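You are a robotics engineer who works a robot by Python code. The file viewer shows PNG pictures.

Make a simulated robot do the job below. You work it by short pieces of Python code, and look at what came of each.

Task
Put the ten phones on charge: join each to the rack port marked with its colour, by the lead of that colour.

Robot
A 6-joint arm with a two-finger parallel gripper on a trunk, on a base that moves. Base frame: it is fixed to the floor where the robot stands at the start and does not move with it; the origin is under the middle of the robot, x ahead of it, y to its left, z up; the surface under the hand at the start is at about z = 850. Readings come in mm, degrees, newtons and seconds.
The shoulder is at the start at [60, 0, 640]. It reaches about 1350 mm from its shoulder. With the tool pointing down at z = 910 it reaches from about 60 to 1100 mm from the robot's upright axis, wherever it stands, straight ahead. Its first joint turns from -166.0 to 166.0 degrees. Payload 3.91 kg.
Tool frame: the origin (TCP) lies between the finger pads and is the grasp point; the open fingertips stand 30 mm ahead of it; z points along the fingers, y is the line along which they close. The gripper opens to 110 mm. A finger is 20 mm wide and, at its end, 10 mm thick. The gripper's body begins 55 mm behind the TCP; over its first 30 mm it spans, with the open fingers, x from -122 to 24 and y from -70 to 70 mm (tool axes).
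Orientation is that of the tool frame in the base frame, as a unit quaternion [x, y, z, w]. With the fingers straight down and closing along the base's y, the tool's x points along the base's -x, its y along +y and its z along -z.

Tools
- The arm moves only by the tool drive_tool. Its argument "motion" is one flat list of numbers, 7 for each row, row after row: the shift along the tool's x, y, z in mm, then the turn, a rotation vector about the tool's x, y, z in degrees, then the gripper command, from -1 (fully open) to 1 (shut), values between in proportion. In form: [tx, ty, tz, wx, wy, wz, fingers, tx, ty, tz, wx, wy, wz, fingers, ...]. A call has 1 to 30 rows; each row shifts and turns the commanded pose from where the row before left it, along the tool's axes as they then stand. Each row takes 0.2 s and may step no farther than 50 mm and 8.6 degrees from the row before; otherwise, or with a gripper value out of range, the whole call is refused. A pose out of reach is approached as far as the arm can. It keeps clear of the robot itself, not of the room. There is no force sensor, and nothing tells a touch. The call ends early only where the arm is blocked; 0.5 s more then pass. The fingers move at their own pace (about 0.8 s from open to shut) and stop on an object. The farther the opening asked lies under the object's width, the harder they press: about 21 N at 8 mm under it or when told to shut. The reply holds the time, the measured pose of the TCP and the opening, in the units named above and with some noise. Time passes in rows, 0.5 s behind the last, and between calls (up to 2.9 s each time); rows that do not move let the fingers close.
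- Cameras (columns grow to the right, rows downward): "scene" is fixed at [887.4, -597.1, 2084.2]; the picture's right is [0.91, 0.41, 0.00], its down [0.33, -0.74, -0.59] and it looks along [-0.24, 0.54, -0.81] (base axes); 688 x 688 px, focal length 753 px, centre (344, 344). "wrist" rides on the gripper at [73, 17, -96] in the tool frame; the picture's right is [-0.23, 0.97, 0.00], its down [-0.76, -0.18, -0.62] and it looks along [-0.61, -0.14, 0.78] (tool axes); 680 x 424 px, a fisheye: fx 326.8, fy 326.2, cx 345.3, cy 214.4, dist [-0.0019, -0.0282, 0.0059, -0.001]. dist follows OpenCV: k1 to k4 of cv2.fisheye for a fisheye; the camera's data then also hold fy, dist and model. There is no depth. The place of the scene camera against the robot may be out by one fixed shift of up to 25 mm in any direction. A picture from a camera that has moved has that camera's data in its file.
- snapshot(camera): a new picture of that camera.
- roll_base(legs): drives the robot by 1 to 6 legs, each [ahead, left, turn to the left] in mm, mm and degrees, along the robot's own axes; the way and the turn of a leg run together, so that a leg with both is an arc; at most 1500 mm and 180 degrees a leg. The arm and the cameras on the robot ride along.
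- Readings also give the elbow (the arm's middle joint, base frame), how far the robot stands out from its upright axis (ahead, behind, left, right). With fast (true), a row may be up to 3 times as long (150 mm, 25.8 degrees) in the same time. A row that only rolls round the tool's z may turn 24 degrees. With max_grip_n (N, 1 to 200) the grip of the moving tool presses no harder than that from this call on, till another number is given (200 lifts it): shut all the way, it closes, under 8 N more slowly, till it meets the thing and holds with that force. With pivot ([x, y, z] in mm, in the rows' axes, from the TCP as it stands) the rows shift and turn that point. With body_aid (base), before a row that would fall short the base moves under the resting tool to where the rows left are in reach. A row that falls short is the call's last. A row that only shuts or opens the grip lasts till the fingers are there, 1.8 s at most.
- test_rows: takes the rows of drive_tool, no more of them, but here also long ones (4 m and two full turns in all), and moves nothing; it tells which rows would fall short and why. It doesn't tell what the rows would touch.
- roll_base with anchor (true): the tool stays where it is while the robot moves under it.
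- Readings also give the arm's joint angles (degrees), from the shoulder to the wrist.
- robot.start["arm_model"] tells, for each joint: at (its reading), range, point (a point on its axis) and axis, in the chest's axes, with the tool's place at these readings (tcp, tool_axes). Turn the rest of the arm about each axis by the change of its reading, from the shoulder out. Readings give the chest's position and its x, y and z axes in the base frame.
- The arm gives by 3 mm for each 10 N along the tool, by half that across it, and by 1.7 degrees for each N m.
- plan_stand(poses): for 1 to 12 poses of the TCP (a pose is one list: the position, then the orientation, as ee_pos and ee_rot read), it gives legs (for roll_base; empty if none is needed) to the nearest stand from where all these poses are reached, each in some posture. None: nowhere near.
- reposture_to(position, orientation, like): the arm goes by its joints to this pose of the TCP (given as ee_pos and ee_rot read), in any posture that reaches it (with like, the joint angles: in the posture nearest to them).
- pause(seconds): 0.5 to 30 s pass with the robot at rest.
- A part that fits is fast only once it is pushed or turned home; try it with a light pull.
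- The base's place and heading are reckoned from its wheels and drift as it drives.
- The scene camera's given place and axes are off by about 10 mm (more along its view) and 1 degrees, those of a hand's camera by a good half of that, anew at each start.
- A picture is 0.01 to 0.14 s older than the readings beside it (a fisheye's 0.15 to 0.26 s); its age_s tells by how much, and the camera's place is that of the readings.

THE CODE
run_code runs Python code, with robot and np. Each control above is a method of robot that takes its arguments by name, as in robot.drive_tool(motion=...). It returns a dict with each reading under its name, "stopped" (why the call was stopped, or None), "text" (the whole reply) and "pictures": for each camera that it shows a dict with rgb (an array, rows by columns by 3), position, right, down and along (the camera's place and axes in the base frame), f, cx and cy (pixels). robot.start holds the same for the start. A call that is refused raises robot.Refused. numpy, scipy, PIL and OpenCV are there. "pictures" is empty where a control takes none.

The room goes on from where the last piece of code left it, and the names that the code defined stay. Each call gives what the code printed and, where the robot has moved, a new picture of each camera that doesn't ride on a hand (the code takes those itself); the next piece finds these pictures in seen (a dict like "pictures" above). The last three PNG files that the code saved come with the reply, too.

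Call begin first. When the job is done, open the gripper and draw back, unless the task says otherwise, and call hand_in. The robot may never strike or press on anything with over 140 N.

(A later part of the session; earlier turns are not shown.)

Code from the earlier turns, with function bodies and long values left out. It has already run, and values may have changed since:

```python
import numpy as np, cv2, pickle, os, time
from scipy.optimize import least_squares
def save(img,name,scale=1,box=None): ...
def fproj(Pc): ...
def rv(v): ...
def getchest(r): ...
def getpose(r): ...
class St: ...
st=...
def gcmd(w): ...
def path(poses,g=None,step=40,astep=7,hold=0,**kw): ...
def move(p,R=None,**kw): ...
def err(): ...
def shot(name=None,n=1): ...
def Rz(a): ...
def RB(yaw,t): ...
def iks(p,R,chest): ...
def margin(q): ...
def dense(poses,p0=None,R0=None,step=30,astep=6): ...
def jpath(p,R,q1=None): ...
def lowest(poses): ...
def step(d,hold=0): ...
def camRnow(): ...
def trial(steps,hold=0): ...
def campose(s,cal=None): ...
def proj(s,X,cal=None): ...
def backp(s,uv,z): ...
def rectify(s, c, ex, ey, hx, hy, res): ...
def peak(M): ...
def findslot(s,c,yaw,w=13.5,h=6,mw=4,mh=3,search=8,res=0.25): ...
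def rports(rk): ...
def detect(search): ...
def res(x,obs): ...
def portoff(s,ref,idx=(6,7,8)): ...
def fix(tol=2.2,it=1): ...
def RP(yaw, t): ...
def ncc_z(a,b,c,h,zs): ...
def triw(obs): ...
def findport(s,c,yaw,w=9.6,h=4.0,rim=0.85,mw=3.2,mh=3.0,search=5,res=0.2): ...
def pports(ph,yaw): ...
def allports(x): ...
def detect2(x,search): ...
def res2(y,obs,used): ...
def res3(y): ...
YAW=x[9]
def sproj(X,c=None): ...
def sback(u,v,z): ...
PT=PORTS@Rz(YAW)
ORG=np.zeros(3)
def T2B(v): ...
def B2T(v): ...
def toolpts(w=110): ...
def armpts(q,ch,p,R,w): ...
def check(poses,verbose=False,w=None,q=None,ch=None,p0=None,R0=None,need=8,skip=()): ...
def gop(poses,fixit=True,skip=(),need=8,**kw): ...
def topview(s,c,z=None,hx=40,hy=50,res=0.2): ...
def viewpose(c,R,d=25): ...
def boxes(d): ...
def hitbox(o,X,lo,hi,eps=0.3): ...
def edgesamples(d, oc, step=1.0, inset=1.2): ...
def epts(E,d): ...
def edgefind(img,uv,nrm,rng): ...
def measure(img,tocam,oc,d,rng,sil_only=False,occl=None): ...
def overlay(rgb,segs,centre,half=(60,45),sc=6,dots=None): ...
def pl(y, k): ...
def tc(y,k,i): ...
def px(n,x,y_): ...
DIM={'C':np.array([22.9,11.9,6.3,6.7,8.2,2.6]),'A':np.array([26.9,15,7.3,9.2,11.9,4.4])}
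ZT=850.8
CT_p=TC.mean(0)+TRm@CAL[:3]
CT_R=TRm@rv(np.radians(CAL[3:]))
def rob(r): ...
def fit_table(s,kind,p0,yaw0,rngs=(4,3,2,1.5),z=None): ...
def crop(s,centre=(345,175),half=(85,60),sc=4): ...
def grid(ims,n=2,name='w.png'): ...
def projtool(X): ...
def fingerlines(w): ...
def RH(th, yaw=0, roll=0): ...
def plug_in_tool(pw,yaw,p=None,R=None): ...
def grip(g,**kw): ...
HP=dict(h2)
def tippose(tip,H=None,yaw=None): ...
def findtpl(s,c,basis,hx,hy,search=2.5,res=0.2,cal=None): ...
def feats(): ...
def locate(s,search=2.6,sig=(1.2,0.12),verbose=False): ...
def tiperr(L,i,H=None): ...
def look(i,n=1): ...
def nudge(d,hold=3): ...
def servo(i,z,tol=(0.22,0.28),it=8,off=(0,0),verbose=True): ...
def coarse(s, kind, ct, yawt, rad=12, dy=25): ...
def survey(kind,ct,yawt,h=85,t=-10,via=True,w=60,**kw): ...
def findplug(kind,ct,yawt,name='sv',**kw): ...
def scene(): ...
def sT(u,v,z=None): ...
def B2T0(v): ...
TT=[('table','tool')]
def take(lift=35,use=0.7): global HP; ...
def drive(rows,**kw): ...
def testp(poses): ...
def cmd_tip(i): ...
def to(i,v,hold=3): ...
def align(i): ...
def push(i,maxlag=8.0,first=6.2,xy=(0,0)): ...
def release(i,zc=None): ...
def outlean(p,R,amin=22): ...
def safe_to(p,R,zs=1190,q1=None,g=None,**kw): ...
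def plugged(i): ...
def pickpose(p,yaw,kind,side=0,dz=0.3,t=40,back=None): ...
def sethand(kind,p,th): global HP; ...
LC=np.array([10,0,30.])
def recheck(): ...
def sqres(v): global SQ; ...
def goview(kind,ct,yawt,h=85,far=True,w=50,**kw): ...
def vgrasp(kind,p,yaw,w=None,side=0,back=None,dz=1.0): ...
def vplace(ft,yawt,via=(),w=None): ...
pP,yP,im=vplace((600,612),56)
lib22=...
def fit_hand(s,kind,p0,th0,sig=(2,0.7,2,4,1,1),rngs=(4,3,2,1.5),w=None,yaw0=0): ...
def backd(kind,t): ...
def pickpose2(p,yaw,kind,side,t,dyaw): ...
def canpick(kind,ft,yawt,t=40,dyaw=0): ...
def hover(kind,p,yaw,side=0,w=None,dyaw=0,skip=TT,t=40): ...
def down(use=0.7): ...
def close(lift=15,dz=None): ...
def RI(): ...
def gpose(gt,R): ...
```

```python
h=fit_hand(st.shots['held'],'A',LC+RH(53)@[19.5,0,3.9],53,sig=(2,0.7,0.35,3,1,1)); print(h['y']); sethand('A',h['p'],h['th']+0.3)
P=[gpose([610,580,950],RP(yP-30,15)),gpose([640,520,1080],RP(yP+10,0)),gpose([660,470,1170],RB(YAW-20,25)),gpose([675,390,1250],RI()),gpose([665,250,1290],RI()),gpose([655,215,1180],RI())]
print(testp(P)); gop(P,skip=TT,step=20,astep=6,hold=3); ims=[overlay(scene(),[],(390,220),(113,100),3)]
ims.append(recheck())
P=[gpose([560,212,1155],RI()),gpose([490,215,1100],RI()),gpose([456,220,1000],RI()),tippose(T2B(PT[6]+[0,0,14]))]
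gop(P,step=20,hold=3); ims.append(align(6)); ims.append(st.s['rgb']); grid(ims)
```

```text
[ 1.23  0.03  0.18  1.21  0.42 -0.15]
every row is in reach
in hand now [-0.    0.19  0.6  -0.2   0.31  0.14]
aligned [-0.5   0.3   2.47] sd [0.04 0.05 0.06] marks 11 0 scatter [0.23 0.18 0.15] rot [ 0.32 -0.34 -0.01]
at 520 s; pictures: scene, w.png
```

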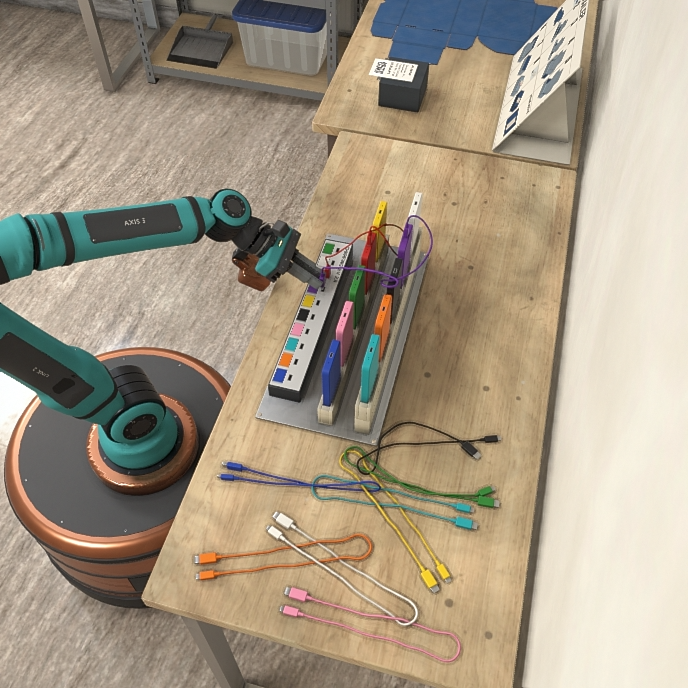

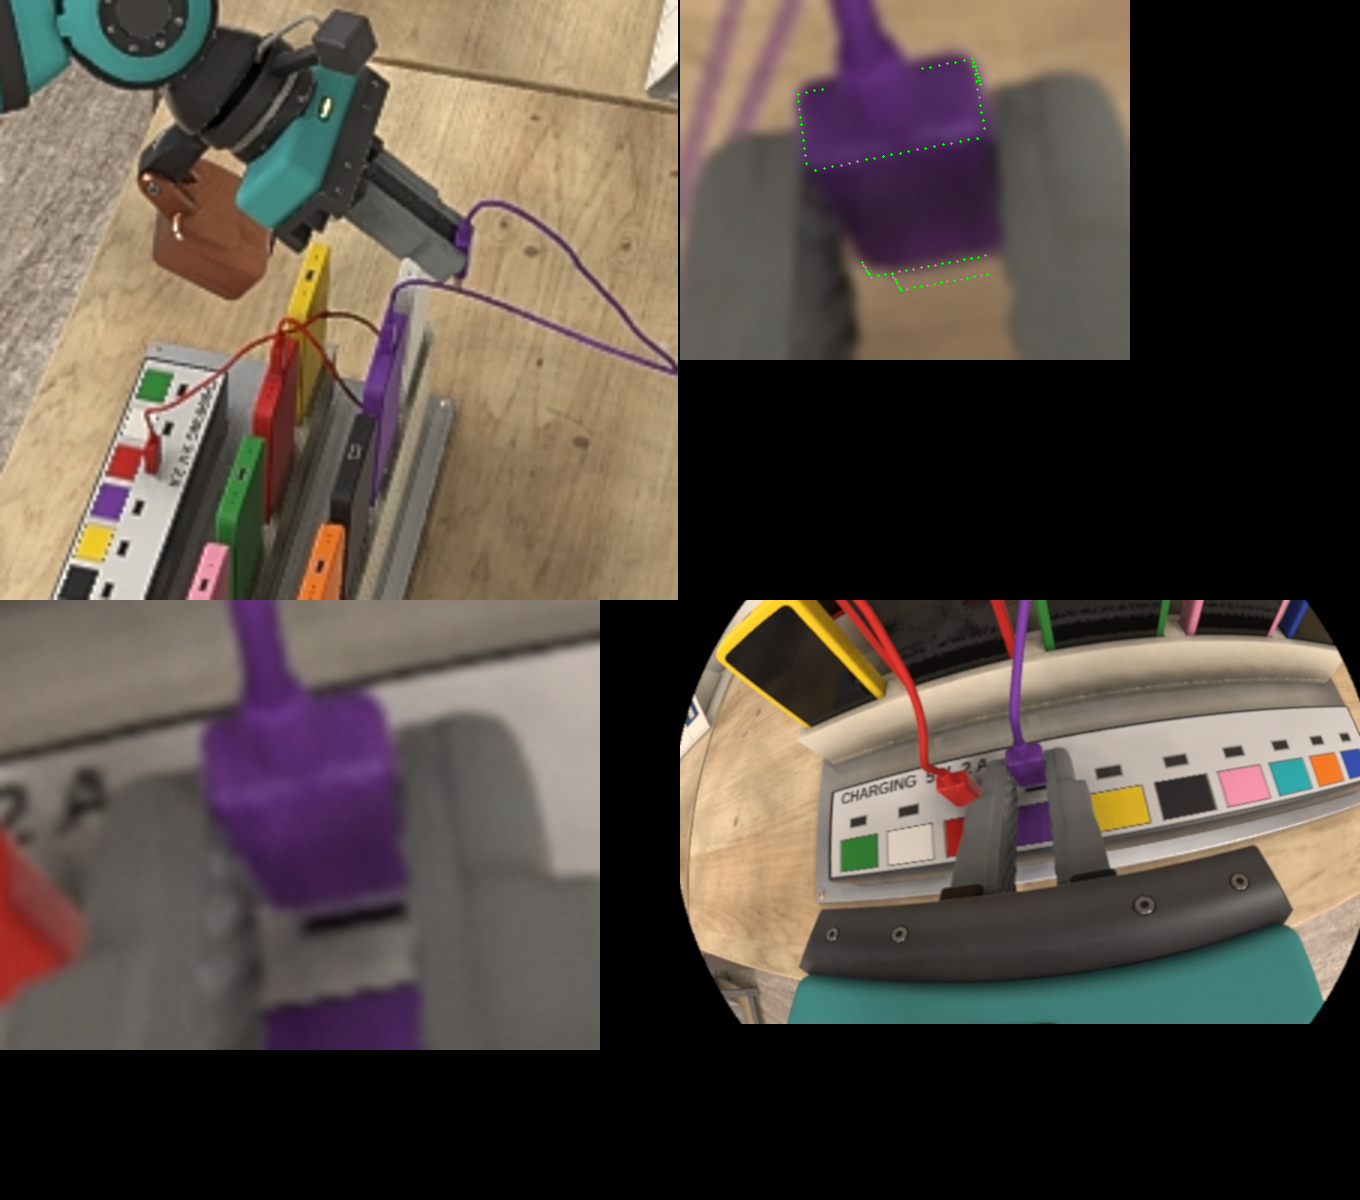

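```python
st.r=robot.pause(seconds=2)
sc=scene(); im=recheck(); grid([overlay(sc,[],(380,265),(70,60),6),im])
```

```text
in hand now [-0.09 -0.01 -0.14  1.74  0.2  -0.11]
at 522 s; pictures: scene, w.png
```

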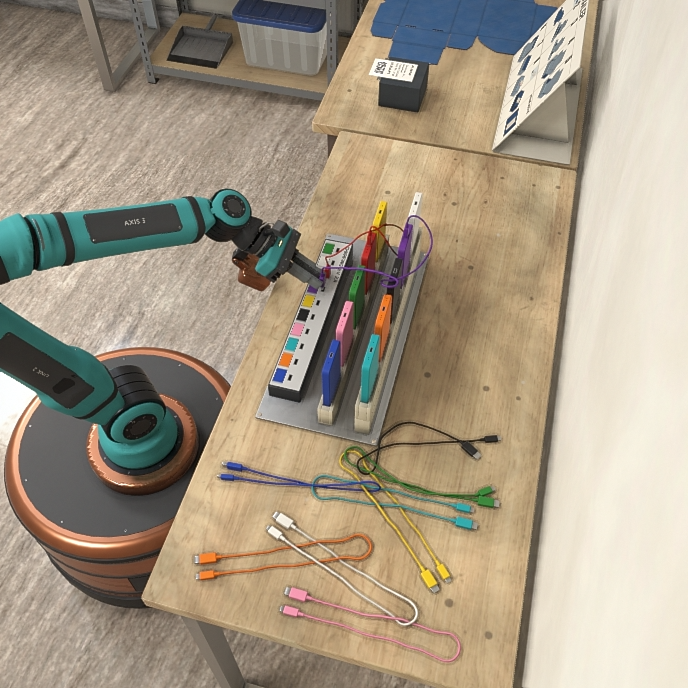

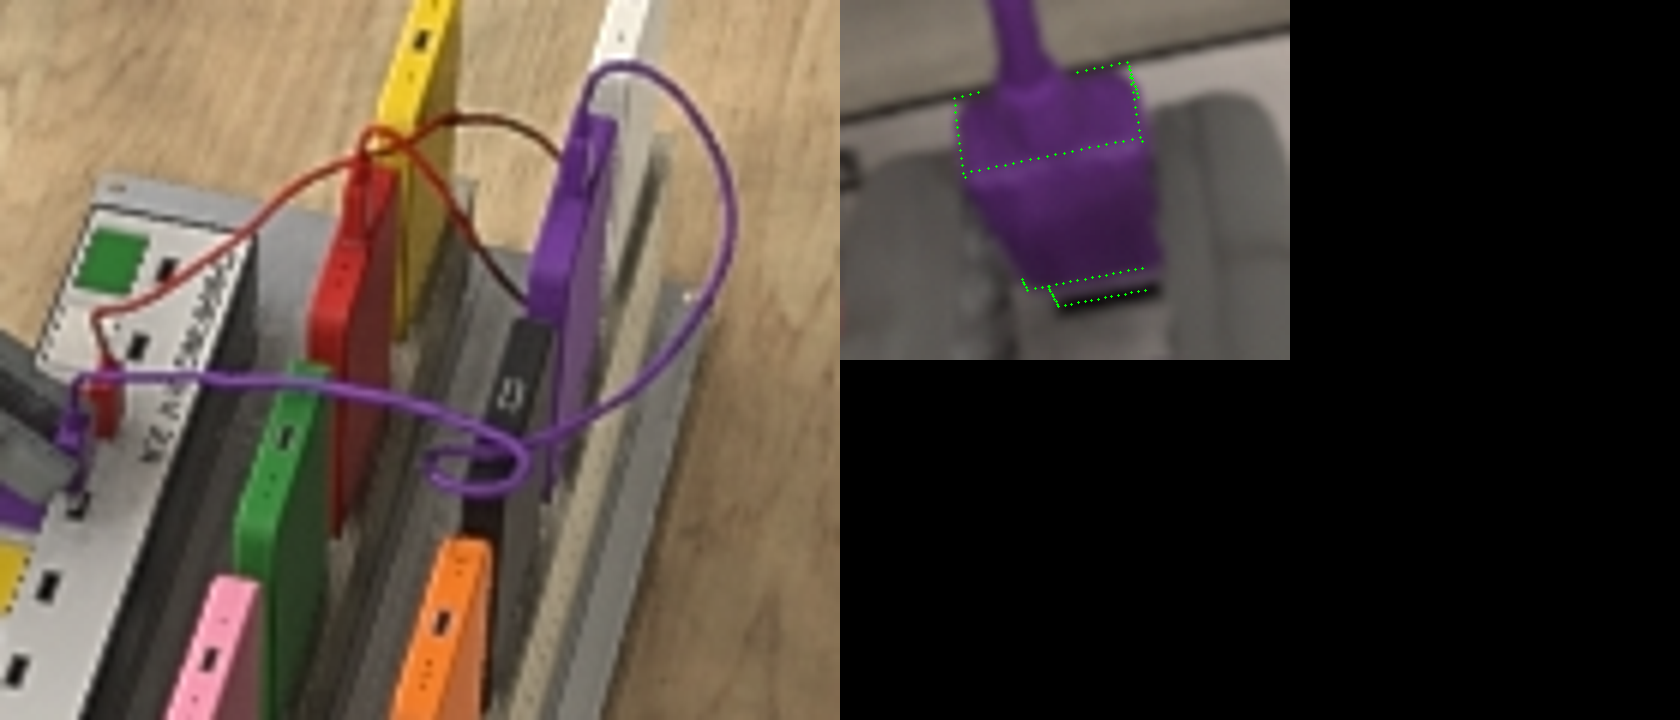

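```python
ims=[]
for P in([gpose([456,220,1000],RI()),gpose([490,220,1130],RI()),gpose([560,240,1260],RI())],[gpose([640,280,1380],RI())],[gpose([690,300,1300],RI())],[gpose([680,295,1200],RI())]):
    gop(P,step=15,hold=5); st.r=robot.pause(seconds=1.5); ims.append(overlay(scene(),[],(420,200),(113,115),3))
grid(ims)
```

```text
at 546 s; pictures: scene, w.png
```

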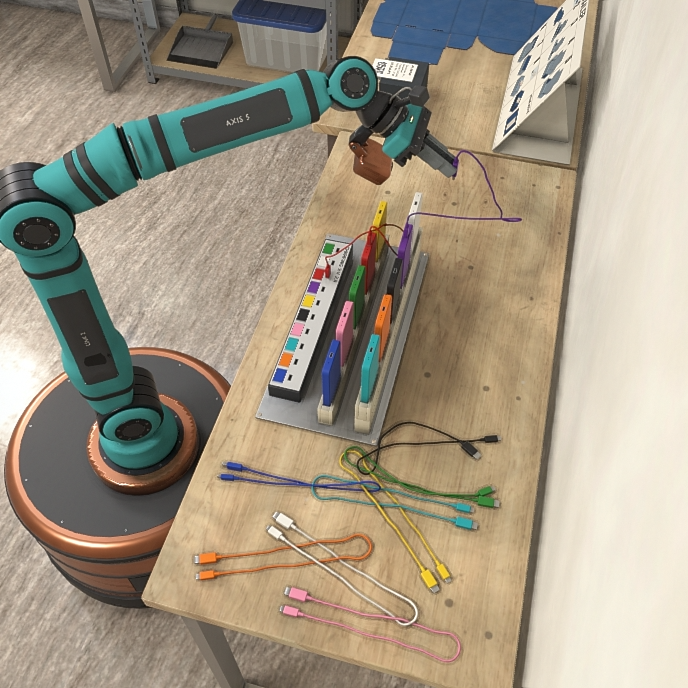

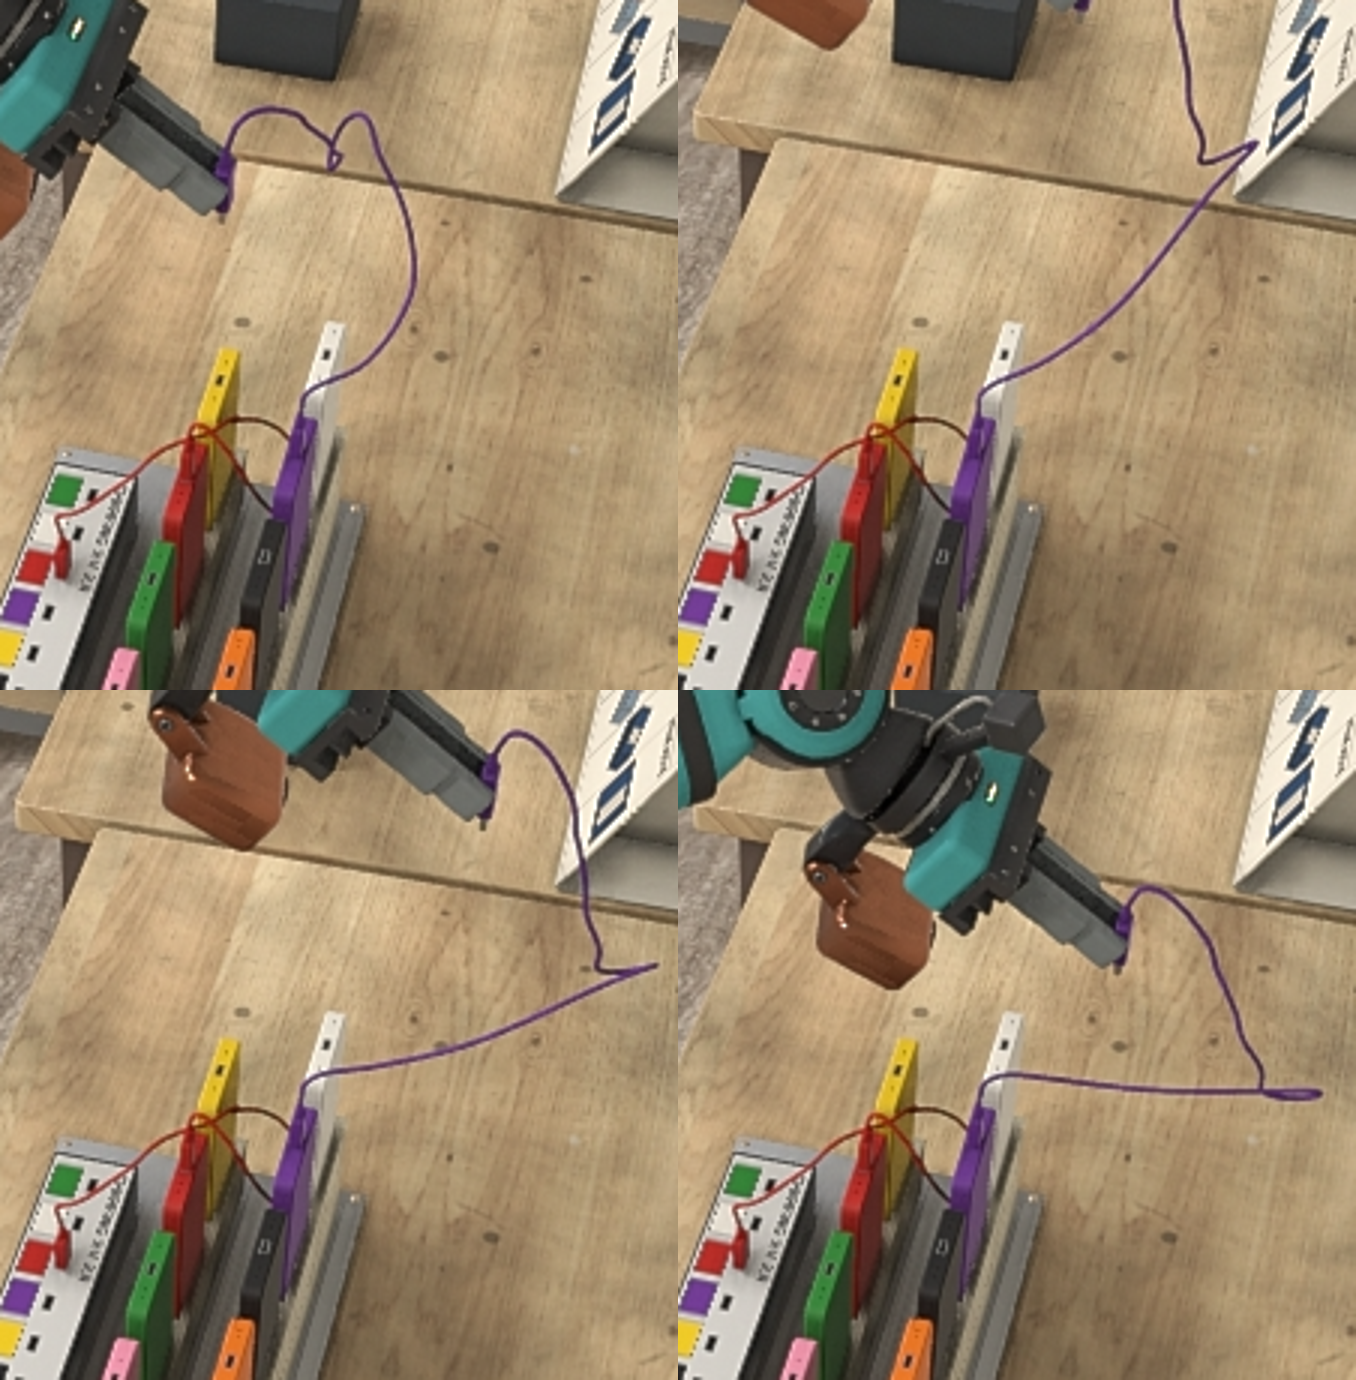

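```python
k=st.pick; yk=k['yaw']+k['dyaw']; Pk=k['P']+Rz(YAW)@[25,15,0]
P=[gpose([680,390,1200],RI()),gpose([660,470,1150],RB(YAW-20,25)),gpose([640,530,1060],RP(yk+40,0)),gpose([620,590,940],RP(yk,15)),(Pk+[0,0,12],k['R'])]
print(testp(P)); gop(P,skip=TT,step=20,astep=6,hold=3)
move(Pk+[0,0,0.8],step=6,hold=3); grip(gcmd(30)); drive([[0,0,0,0,0,0,st.g]]*2)
gop([(st.p+[0,0,20],st.R),gpose([620,600,960],RP(yk,5))],skip=TT,hold=3); s=shot('cur'); grid([s['rgb'],overlay(scene(),[],(440,220),(113,70),3)])
```

```text
every row is in reach
at 560 s; pictures: scene, w.png
```

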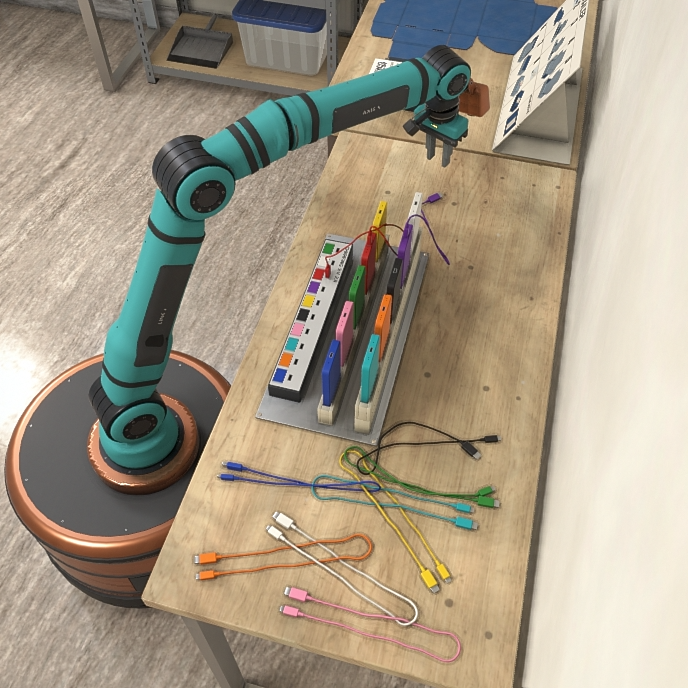

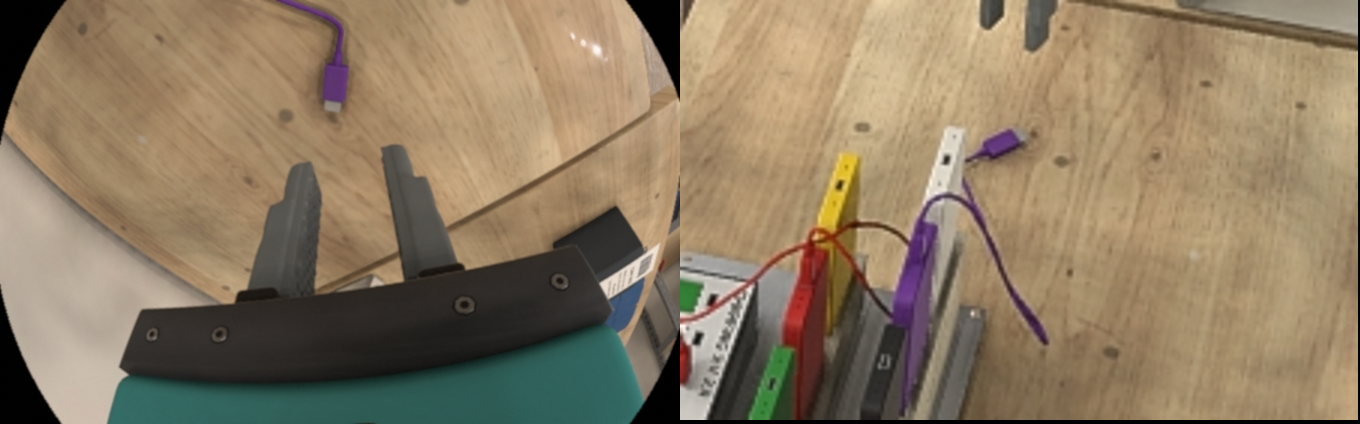

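```python
for t,dy in((35,0),(35,-12),(35,10),(32,-12)): print(t,dy,end=' '); canpick('C',(505,-291),159,t=t,dyaw=dy)
pP,yP,im=goview('C',(516,-295),159-15,dy=28); grid([im,topview(st.shots['sv'],(525,-285),res=0.22)]); print(st.r['joint angles'])
```

```text
35 0 NOT OK margin 0.5 ikerr 0.0 jump 0.1 q end [ 20.  10. 103.  -5. 102. 172.] j7 172.0 172.0 {('table', 'tool'): 2.3}
35 -12 NOT OK margin -7.3 ikerr 0.0 jump 0.1 q end [  22.   10.  103.    1.  102. -179.] j7 -179.0 -179.0 {('table', 'tool'): 2.3}
35 10 ok margin 8.0 ikerr 0.0 jump 0.1 q end [ 18.   9. 103. -10. 101. 164.] j7 164.0 164.0 {('table', 'tool'): 2.3}
32 -12 NOT OK margin -7.3 ikerr 0.0 jump 0.1 q end [  22.    9.  103.    1.  100. -179.] j7 -179.0 -179.0 {('table', 'tool'): 2.3}
Traceback (most recent call last):
  File "code71", line 3, in <module>
    pP,yP,im=goview('C',(516,-295),159-15,dy=28); grid([im,topview(st.shots['sv'],(525,-285),res=0.22)]); print(st.r['joint angles'])
             ~~~~~~^^^^^^^^^^^^^^^^^^^^^^^^^^^^^
IndexError: list index out of range
at 562 s; pictures: scene
```

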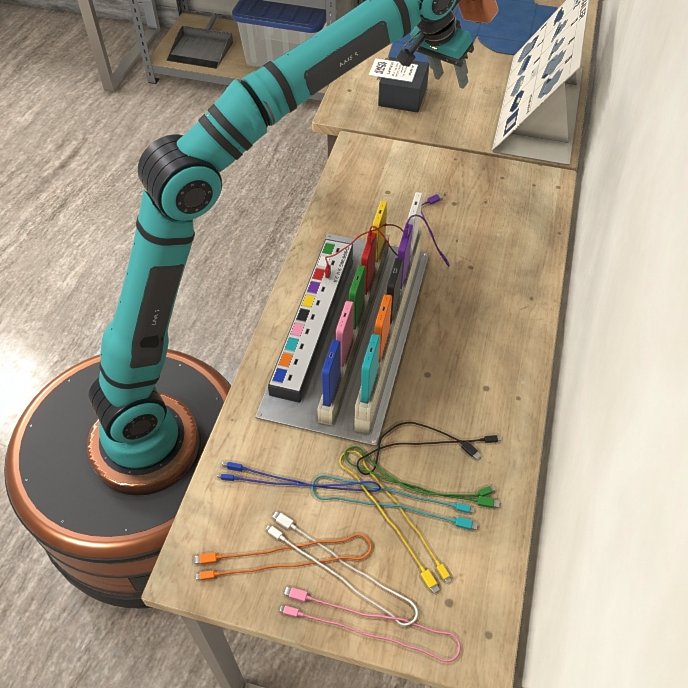

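```python
lib23=r'''
def baseT():
    b=st.r['robot x, y, heading']; return B2T([b[0],b[1],0])[:2],b[2]-YAW
def base_to(yt,xt=-3,**kw):
    b=st.r['robot x, y, heading']; tgt=T2B([xt,yt,0]); d=Rz(-b[2])@(tgt-np.array([b[0],b[1],0]))
    p0,R0=getpose(st.r); dp=R0.T@(st.p-p0)
    r=robot.roll_base(legs=[[float(d[0]),float(d[1]),0.0]],**kw); st.r=r
    if r['stopped']: print(r['text'])
    st.r=robot.pause(seconds=0.6); st.p,st.R=getpose(st.r); print('base now',baseT())
def reloc(s,search=8,apply=True):
    global ORG,YAW
    L=locate(s,search=search,sig=(8,0.8))
    if L is None or L['n']<3: print('reloc failed'); return None
    o,Rc=campose(s); dR=rv(np.radians(L['y'][3:])); a=-L['y'][5]
    # true camera in table frame
    ot=B2T(L['o']); print('reloc shift',L['y'],'marks',L['n'],L['bad'])
    if apply:
        c=B2T(L['p']); pr=o-Rc@CT_R.T@CT_p
        YAW=YAW+a; ORG=pr-Rz(YAW)@c; ORG[2]=0
    return L
'''
open('lib23.py','w').write(lib23); exec(lib23)
P=jpath(T2B([470,250,1230]),RB(YAW,45)); gop(P,hold=3); s=shot('cur',2); reloc(s,apply=False)
base_to(-330); print(st.r['text'])
s=shot('cur',2); grid([s['rgb']])
```

```text
reloc shift [-0.19 -0.62  0.29 -0.04  0.08 -0.04] marks 5 0
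base now (array([   3.08, -332.66]), np.float64(-10.058081750430022))
t: 571.7
ee_pos: [476.3, 2.0, 1229.8]
ee_rot: [0.92, 0.081, 0.382, -0.036]
opening: 49.6
joint angles: [-54.6, -19.7, 0.0, 97.3, -31.9, 69.7, -133.1]
elbow: [30.2, -455.3, 1214.2]
robot x, y, heading: [61.7, -326.9, 0.1]
stands out: [452.0, 305.0, 378.0, 305.0]
chest position: [119.1, -325.9, 639.7]
chest axes: [[1.0, 0.0008, -0.0012], [-0.0008, 1.0, -0.0003], [0.0012, 0.0003, 1.0]]
at 572 s; pictures: scene, w.png
```

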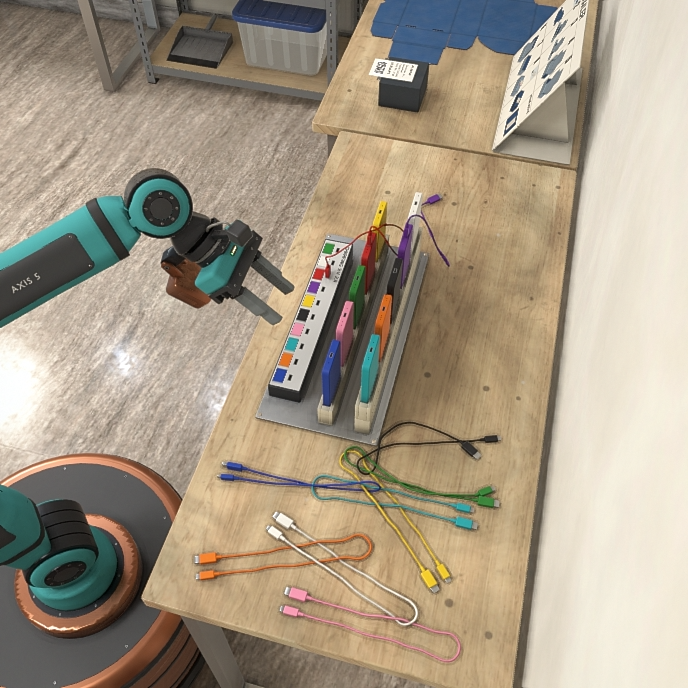

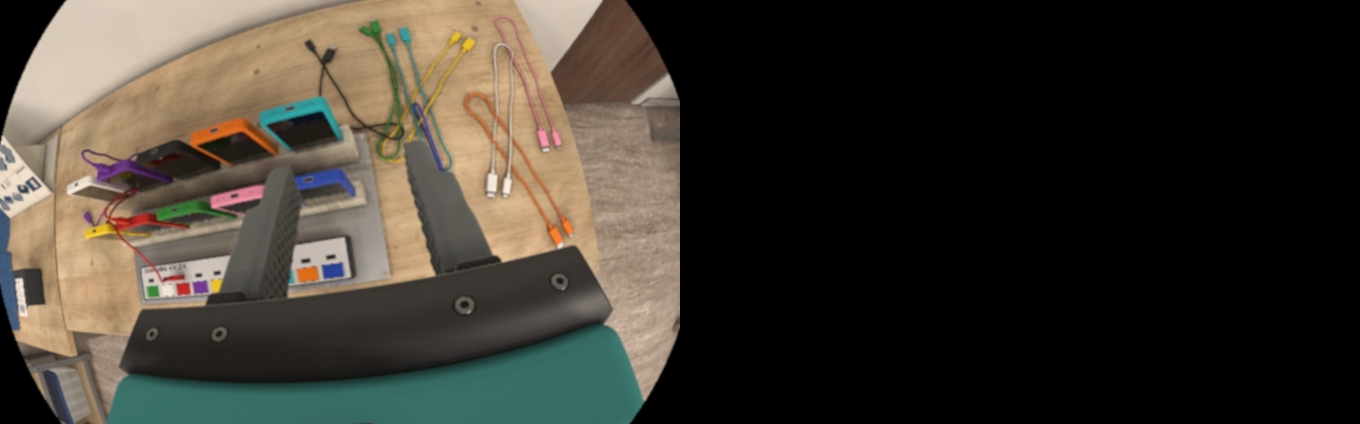

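```python
gop([(T2B([440,20,1090]),RB(YAW,45))],hold=3,g=-1); s=shot('cur',2); reloc(s); print(ORG,YAW)
s=shot('cur',2); reloc(s,search=3,apply=False)
canpick('C',(505,-291),159,t=36)
pP,yP,im=goview('C',(516,-295),159); grid([im,topview(st.shots['sv'],(525,-285),res=0.22)]); print(st.r['joint angles'])
```

```text
reloc shift [ 1.25 -4.05  0.66 -0.11  0.07 -0.03] marks 12 1
[-1.06  4.09  0.  ] 10.185912651310382
reloc shift [ 0.23  0.27  0.71 -0.12  0.09  0.  ] marks 16 0
ok margin 11.7 ikerr 0.0 jump 0.1 q end [ -10.    2.  112.   12.  100. -160.] j7 -160.0 -160.0 {('table', 'tool'): 2.3}
plug C front T [ 503.58 -290.28  853.95] yawT 157.8 coarse [ 503.75 -290.48  855.52] 158 149
[-17.1, -13.5, 0.0, 117.3, -0.2, 76.1, -151.9]
at 580 s; pictures: scene, w.png
```

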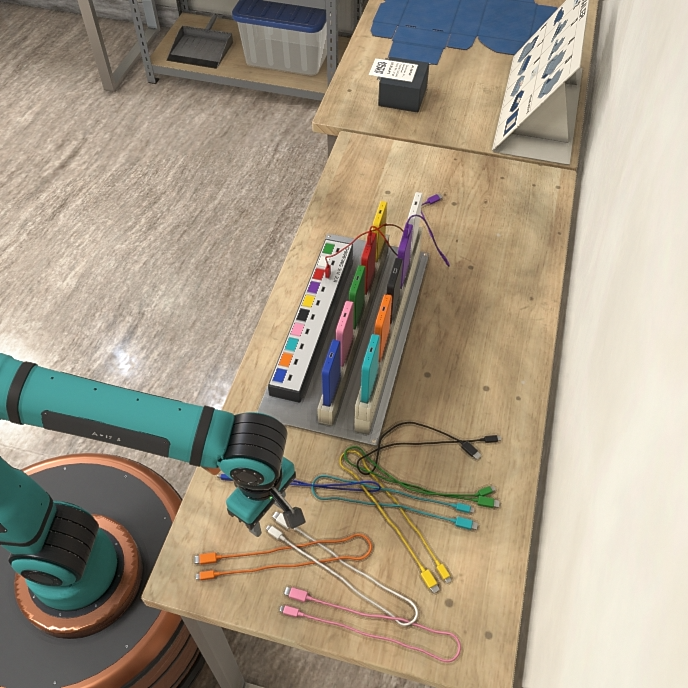

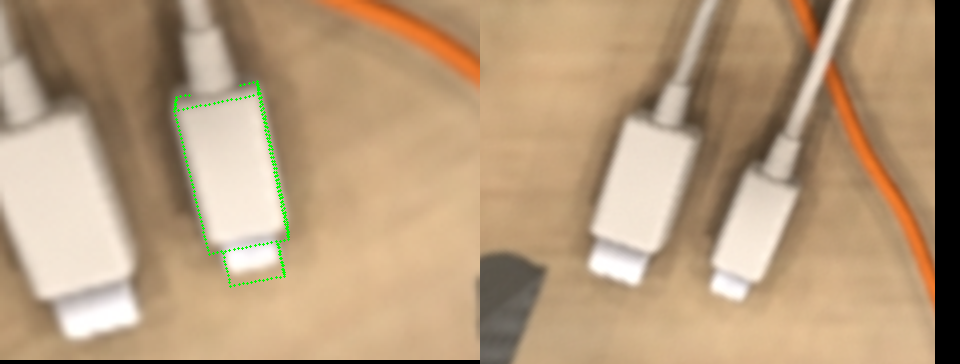

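```python
ims=[hover('C',pP,yP,side=0.7,t=36),down()]; ims.append(crop(st.shots['pre'],(345,165),(60,45),4)); grid(ims,3)
```

```text
hover: plug seen off by [ 0.25 -1.56  1.91] yaw 0.1 read [-0.71  1.2   1.35] [-10.2, 0.8, 0.0, 112.2, 12.9, 100.5, -159.3]
before closing: gap 2.9 [-0.05 -0.34 -0.93 -0.93  0.44 -1.34]
at 584 s; pictures: scene, w.png
```

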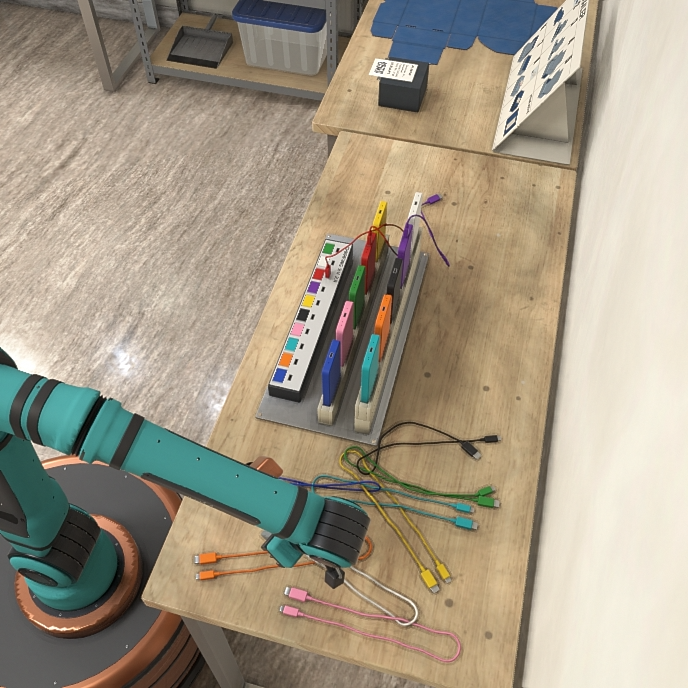

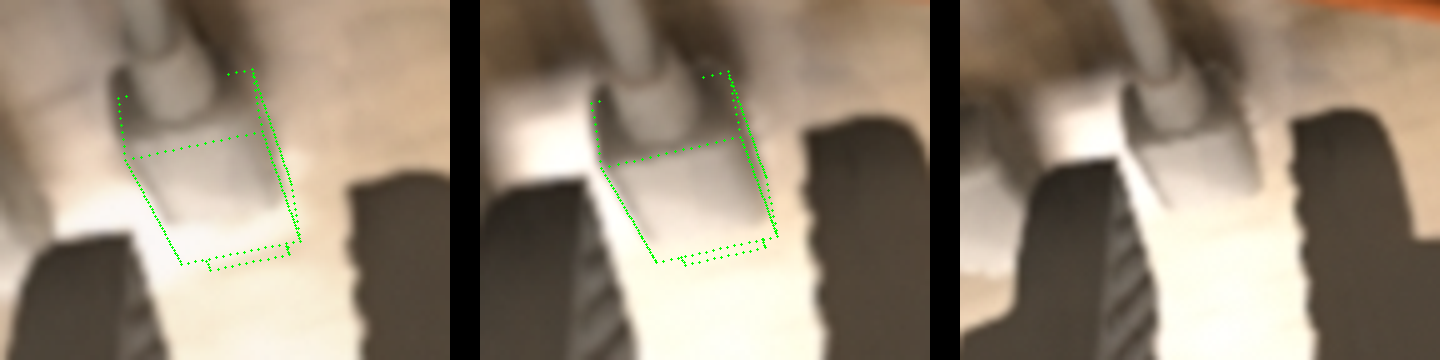

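```python
ims=[close(lift=10,dz=3.6)]
G=B2T(st.p+st.R@[0,0,30])
gop([gpose(G+[10,-3,40],RP(yP,15)),gpose(G+[40,-10,110],RP(yP,-15))],skip=TT,step=12,astep=5,hold=3)
ims.append(recheck()); grid(ims+[st.shots['cur']['rgb']],3)
```

```text
opening 11.5 11.5 a 16.6 in hand [-0.34 -0.36 -1.28 -0.59  0.39  0.03]
in hand now [-0.03 -1.03  0.09  0.19  0.78 -0.08]
at 592 s; pictures: scene
```

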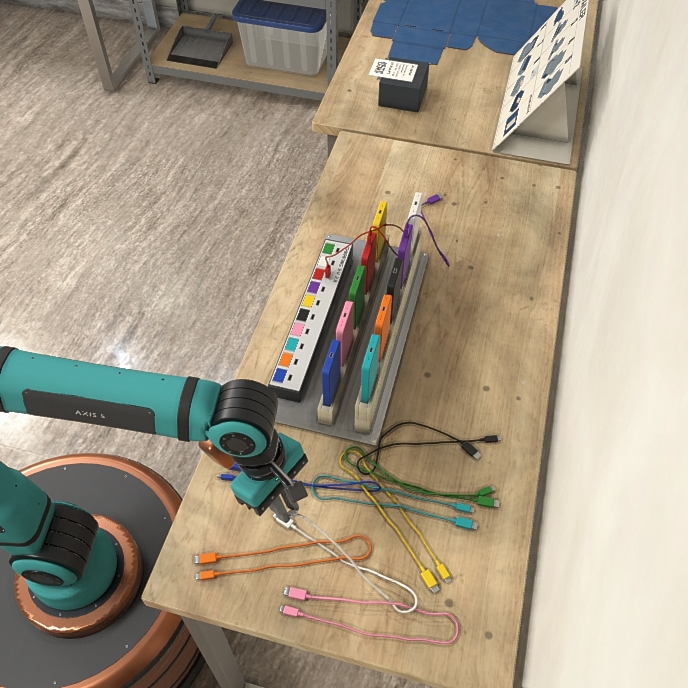

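```python
grid(ims,2,'w2.png'); save(scene(),'w.png',4,(190,480,490,670))
```

```text
at 592 s; pictures: w2.png, w.png
```

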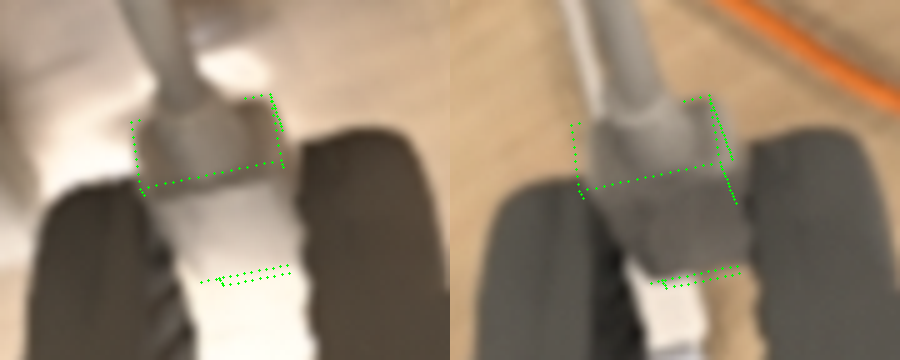

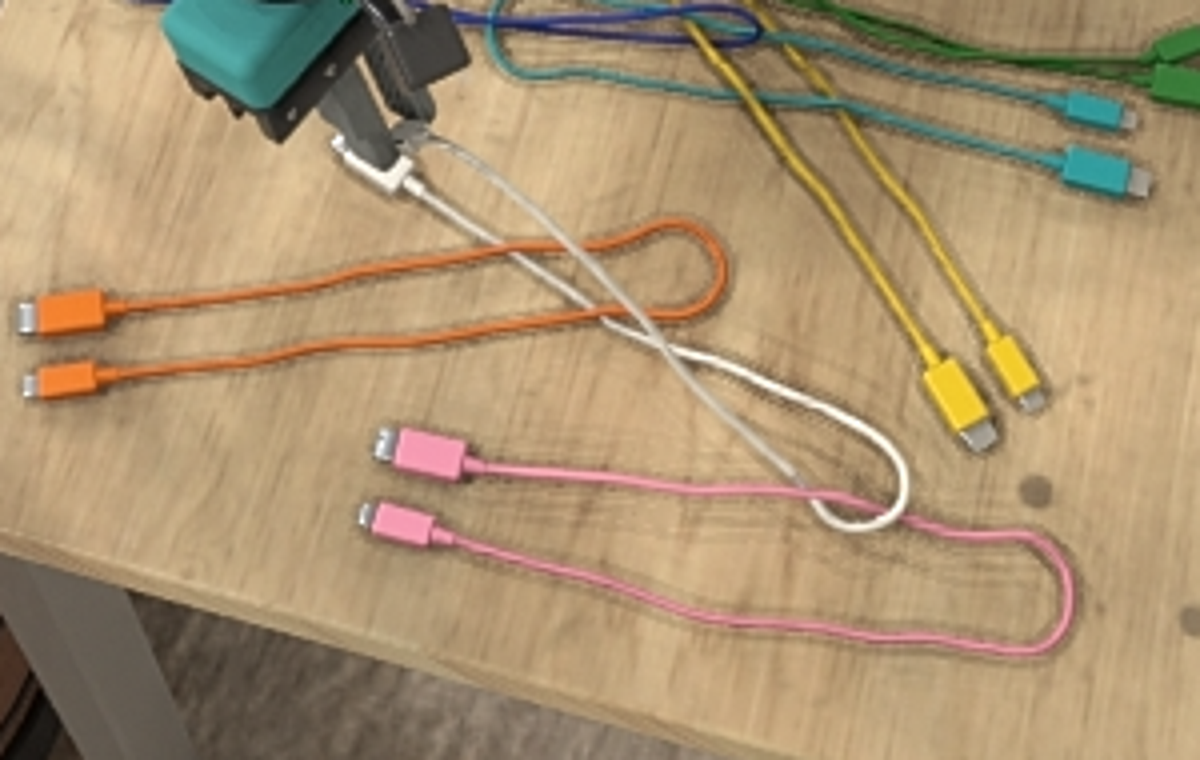

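```python
k=st.pick; Pk=k['P']
gop([gpose(G+[10,-3,40],RP(yP,15)),(Pk+[0,0,9],k['R'])],skip=TT,step=12,astep=5,hold=2); move(Pk+[0,0,0.8],step=5,hold=3)
grip(gcmd(19)); drive([[0,0,0,0,0,0,st.g]]*2)
gop([(Pk+[0,0,12],k['R']),gpose(G+[10,-3,70],RP(yP,15)),gpose([640,-330,980],RP(YAW+110,0)),gpose([770,-350,930],RP(YAW+10,0))],skip=TT,hold=3)
grip(gcmd(70)); s=shot('sv',2); grid([s['rgb'],topview(s,(750,-355),z=ZT+3,hx=70,hy=80,res=0.25)]); print(st.r['joint angles'])
```

```text
[-9.7, 11.3, 0.0, 88.2, 0.1, 80.5, -10.3]
at 605 s; pictures: scene, w.png
```

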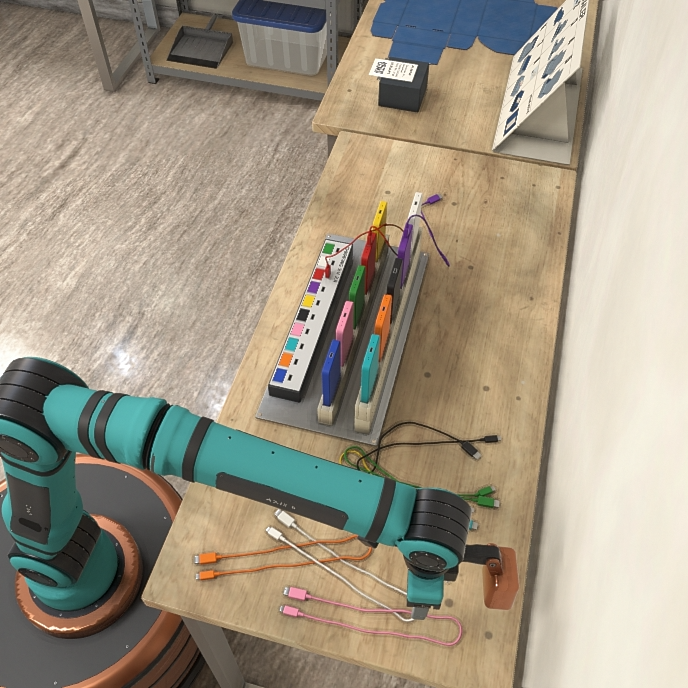

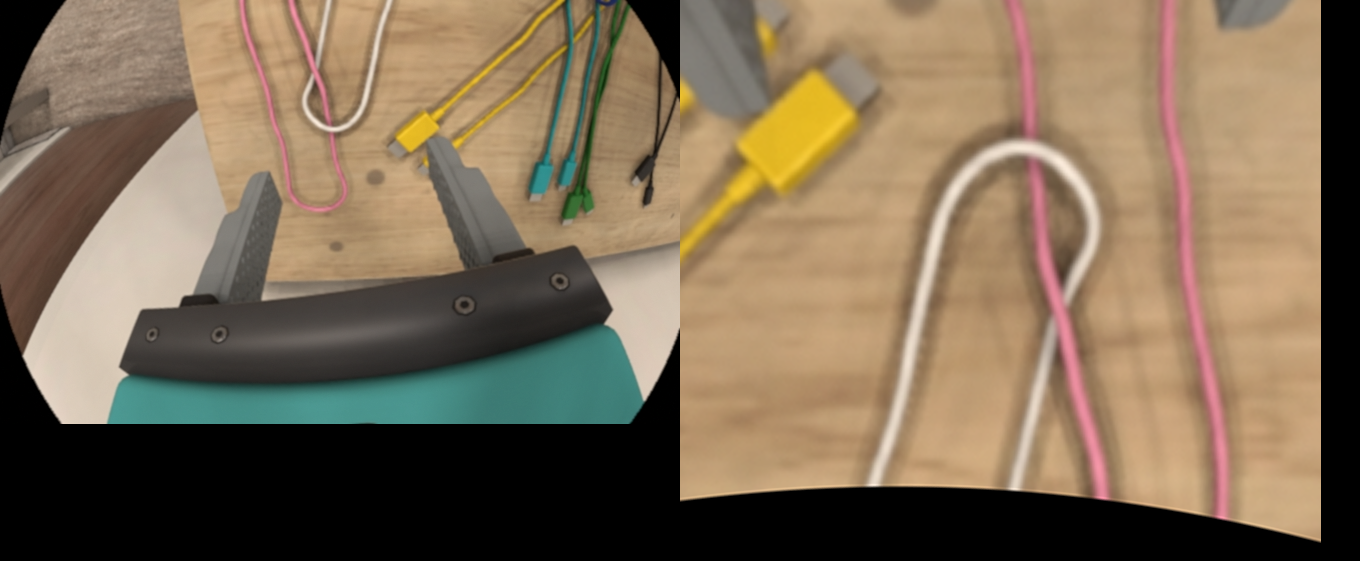

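```python
lib24=r'''
def cable_grasp(gt,yawt,w=13,dz=1.0):
    R=RP(YAW+yawt,0); P=gpose([gt[0],gt[1],ZT+dz],R)[0]
    gop([(P+[0,0,35],R),(P+[0,0,12],R)],g=gcmd(w),skip=TT,hold=3); a=crop(shot('cur'),(345,165),(68,45),5)
    move(P,hold=3,step=5); grip(1); drive([[0,0,0,0,0,0,1]]); print('opening',st.r['opening'])
    return [a,crop(shot('cur'),(345,165),(68,45),5)]
def scn(c=(360,560),h=(170,110),k=2): return overlay(scene(),[],c,h,k)
'''
open('lib24.py','w').write(lib24); exec(lib24)
ims=cable_grasp((754,-337.6),-11)
for g,t in(([745,-335,900],12),([715,-328,980],30)):
    gop([gpose(g,RP(YAW-11,t))],skip=TT,step=10,astep=4,hold=3); ims.append(shot('cur')['rgb'])
grid(ims)
```

```text
opening 2.4
at 614 s; pictures: scene, w.png
```

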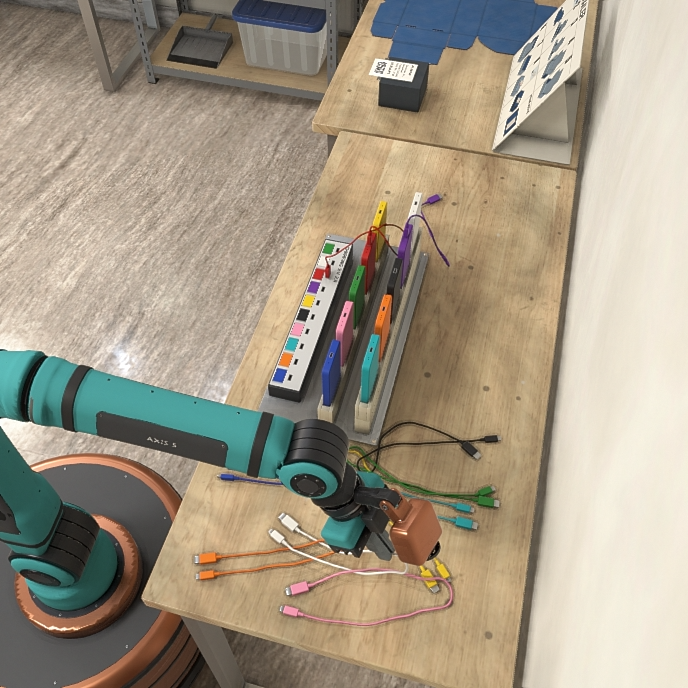

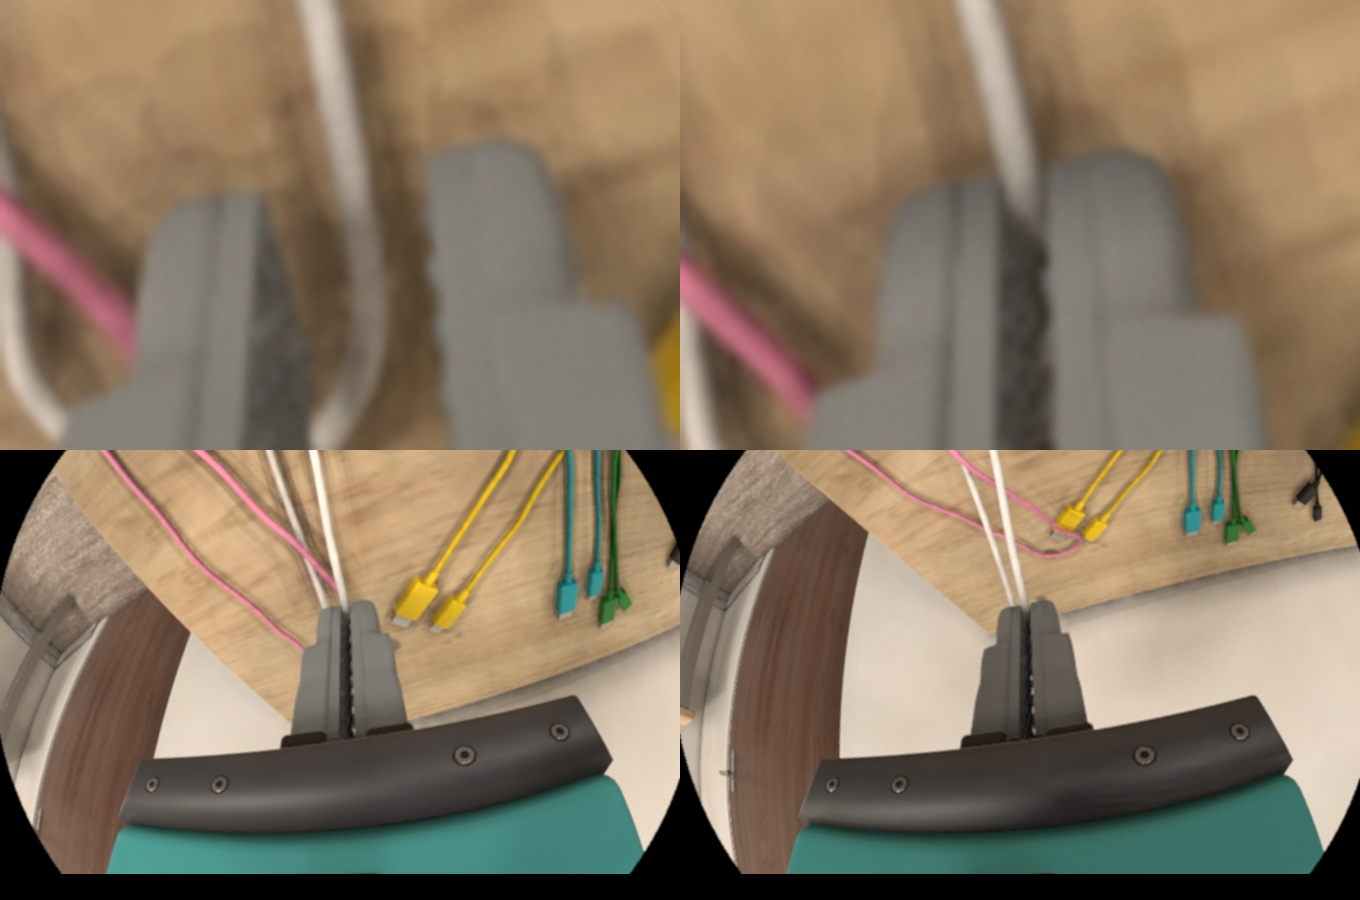

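```python
ims=[]
for g,t in(([670,-322,1040],45),([620,-312,1090],58),([580,-300,1130],68),([560,-295,1180],72)):
    gop([gpose(g,RP(YAW-11,t))],skip=TT,step=10,astep=4,hold=3); ims.append(scn((350,560),(170,100),2))
grid(ims+[shot('cur')['rgb']]); print(st.r['joint angles'])
```

```text
[-28.5, -29.3, 0.0, 116.6, -53.2, 35.6, 57.2]
at 628 s; pictures: scene, w.png
```

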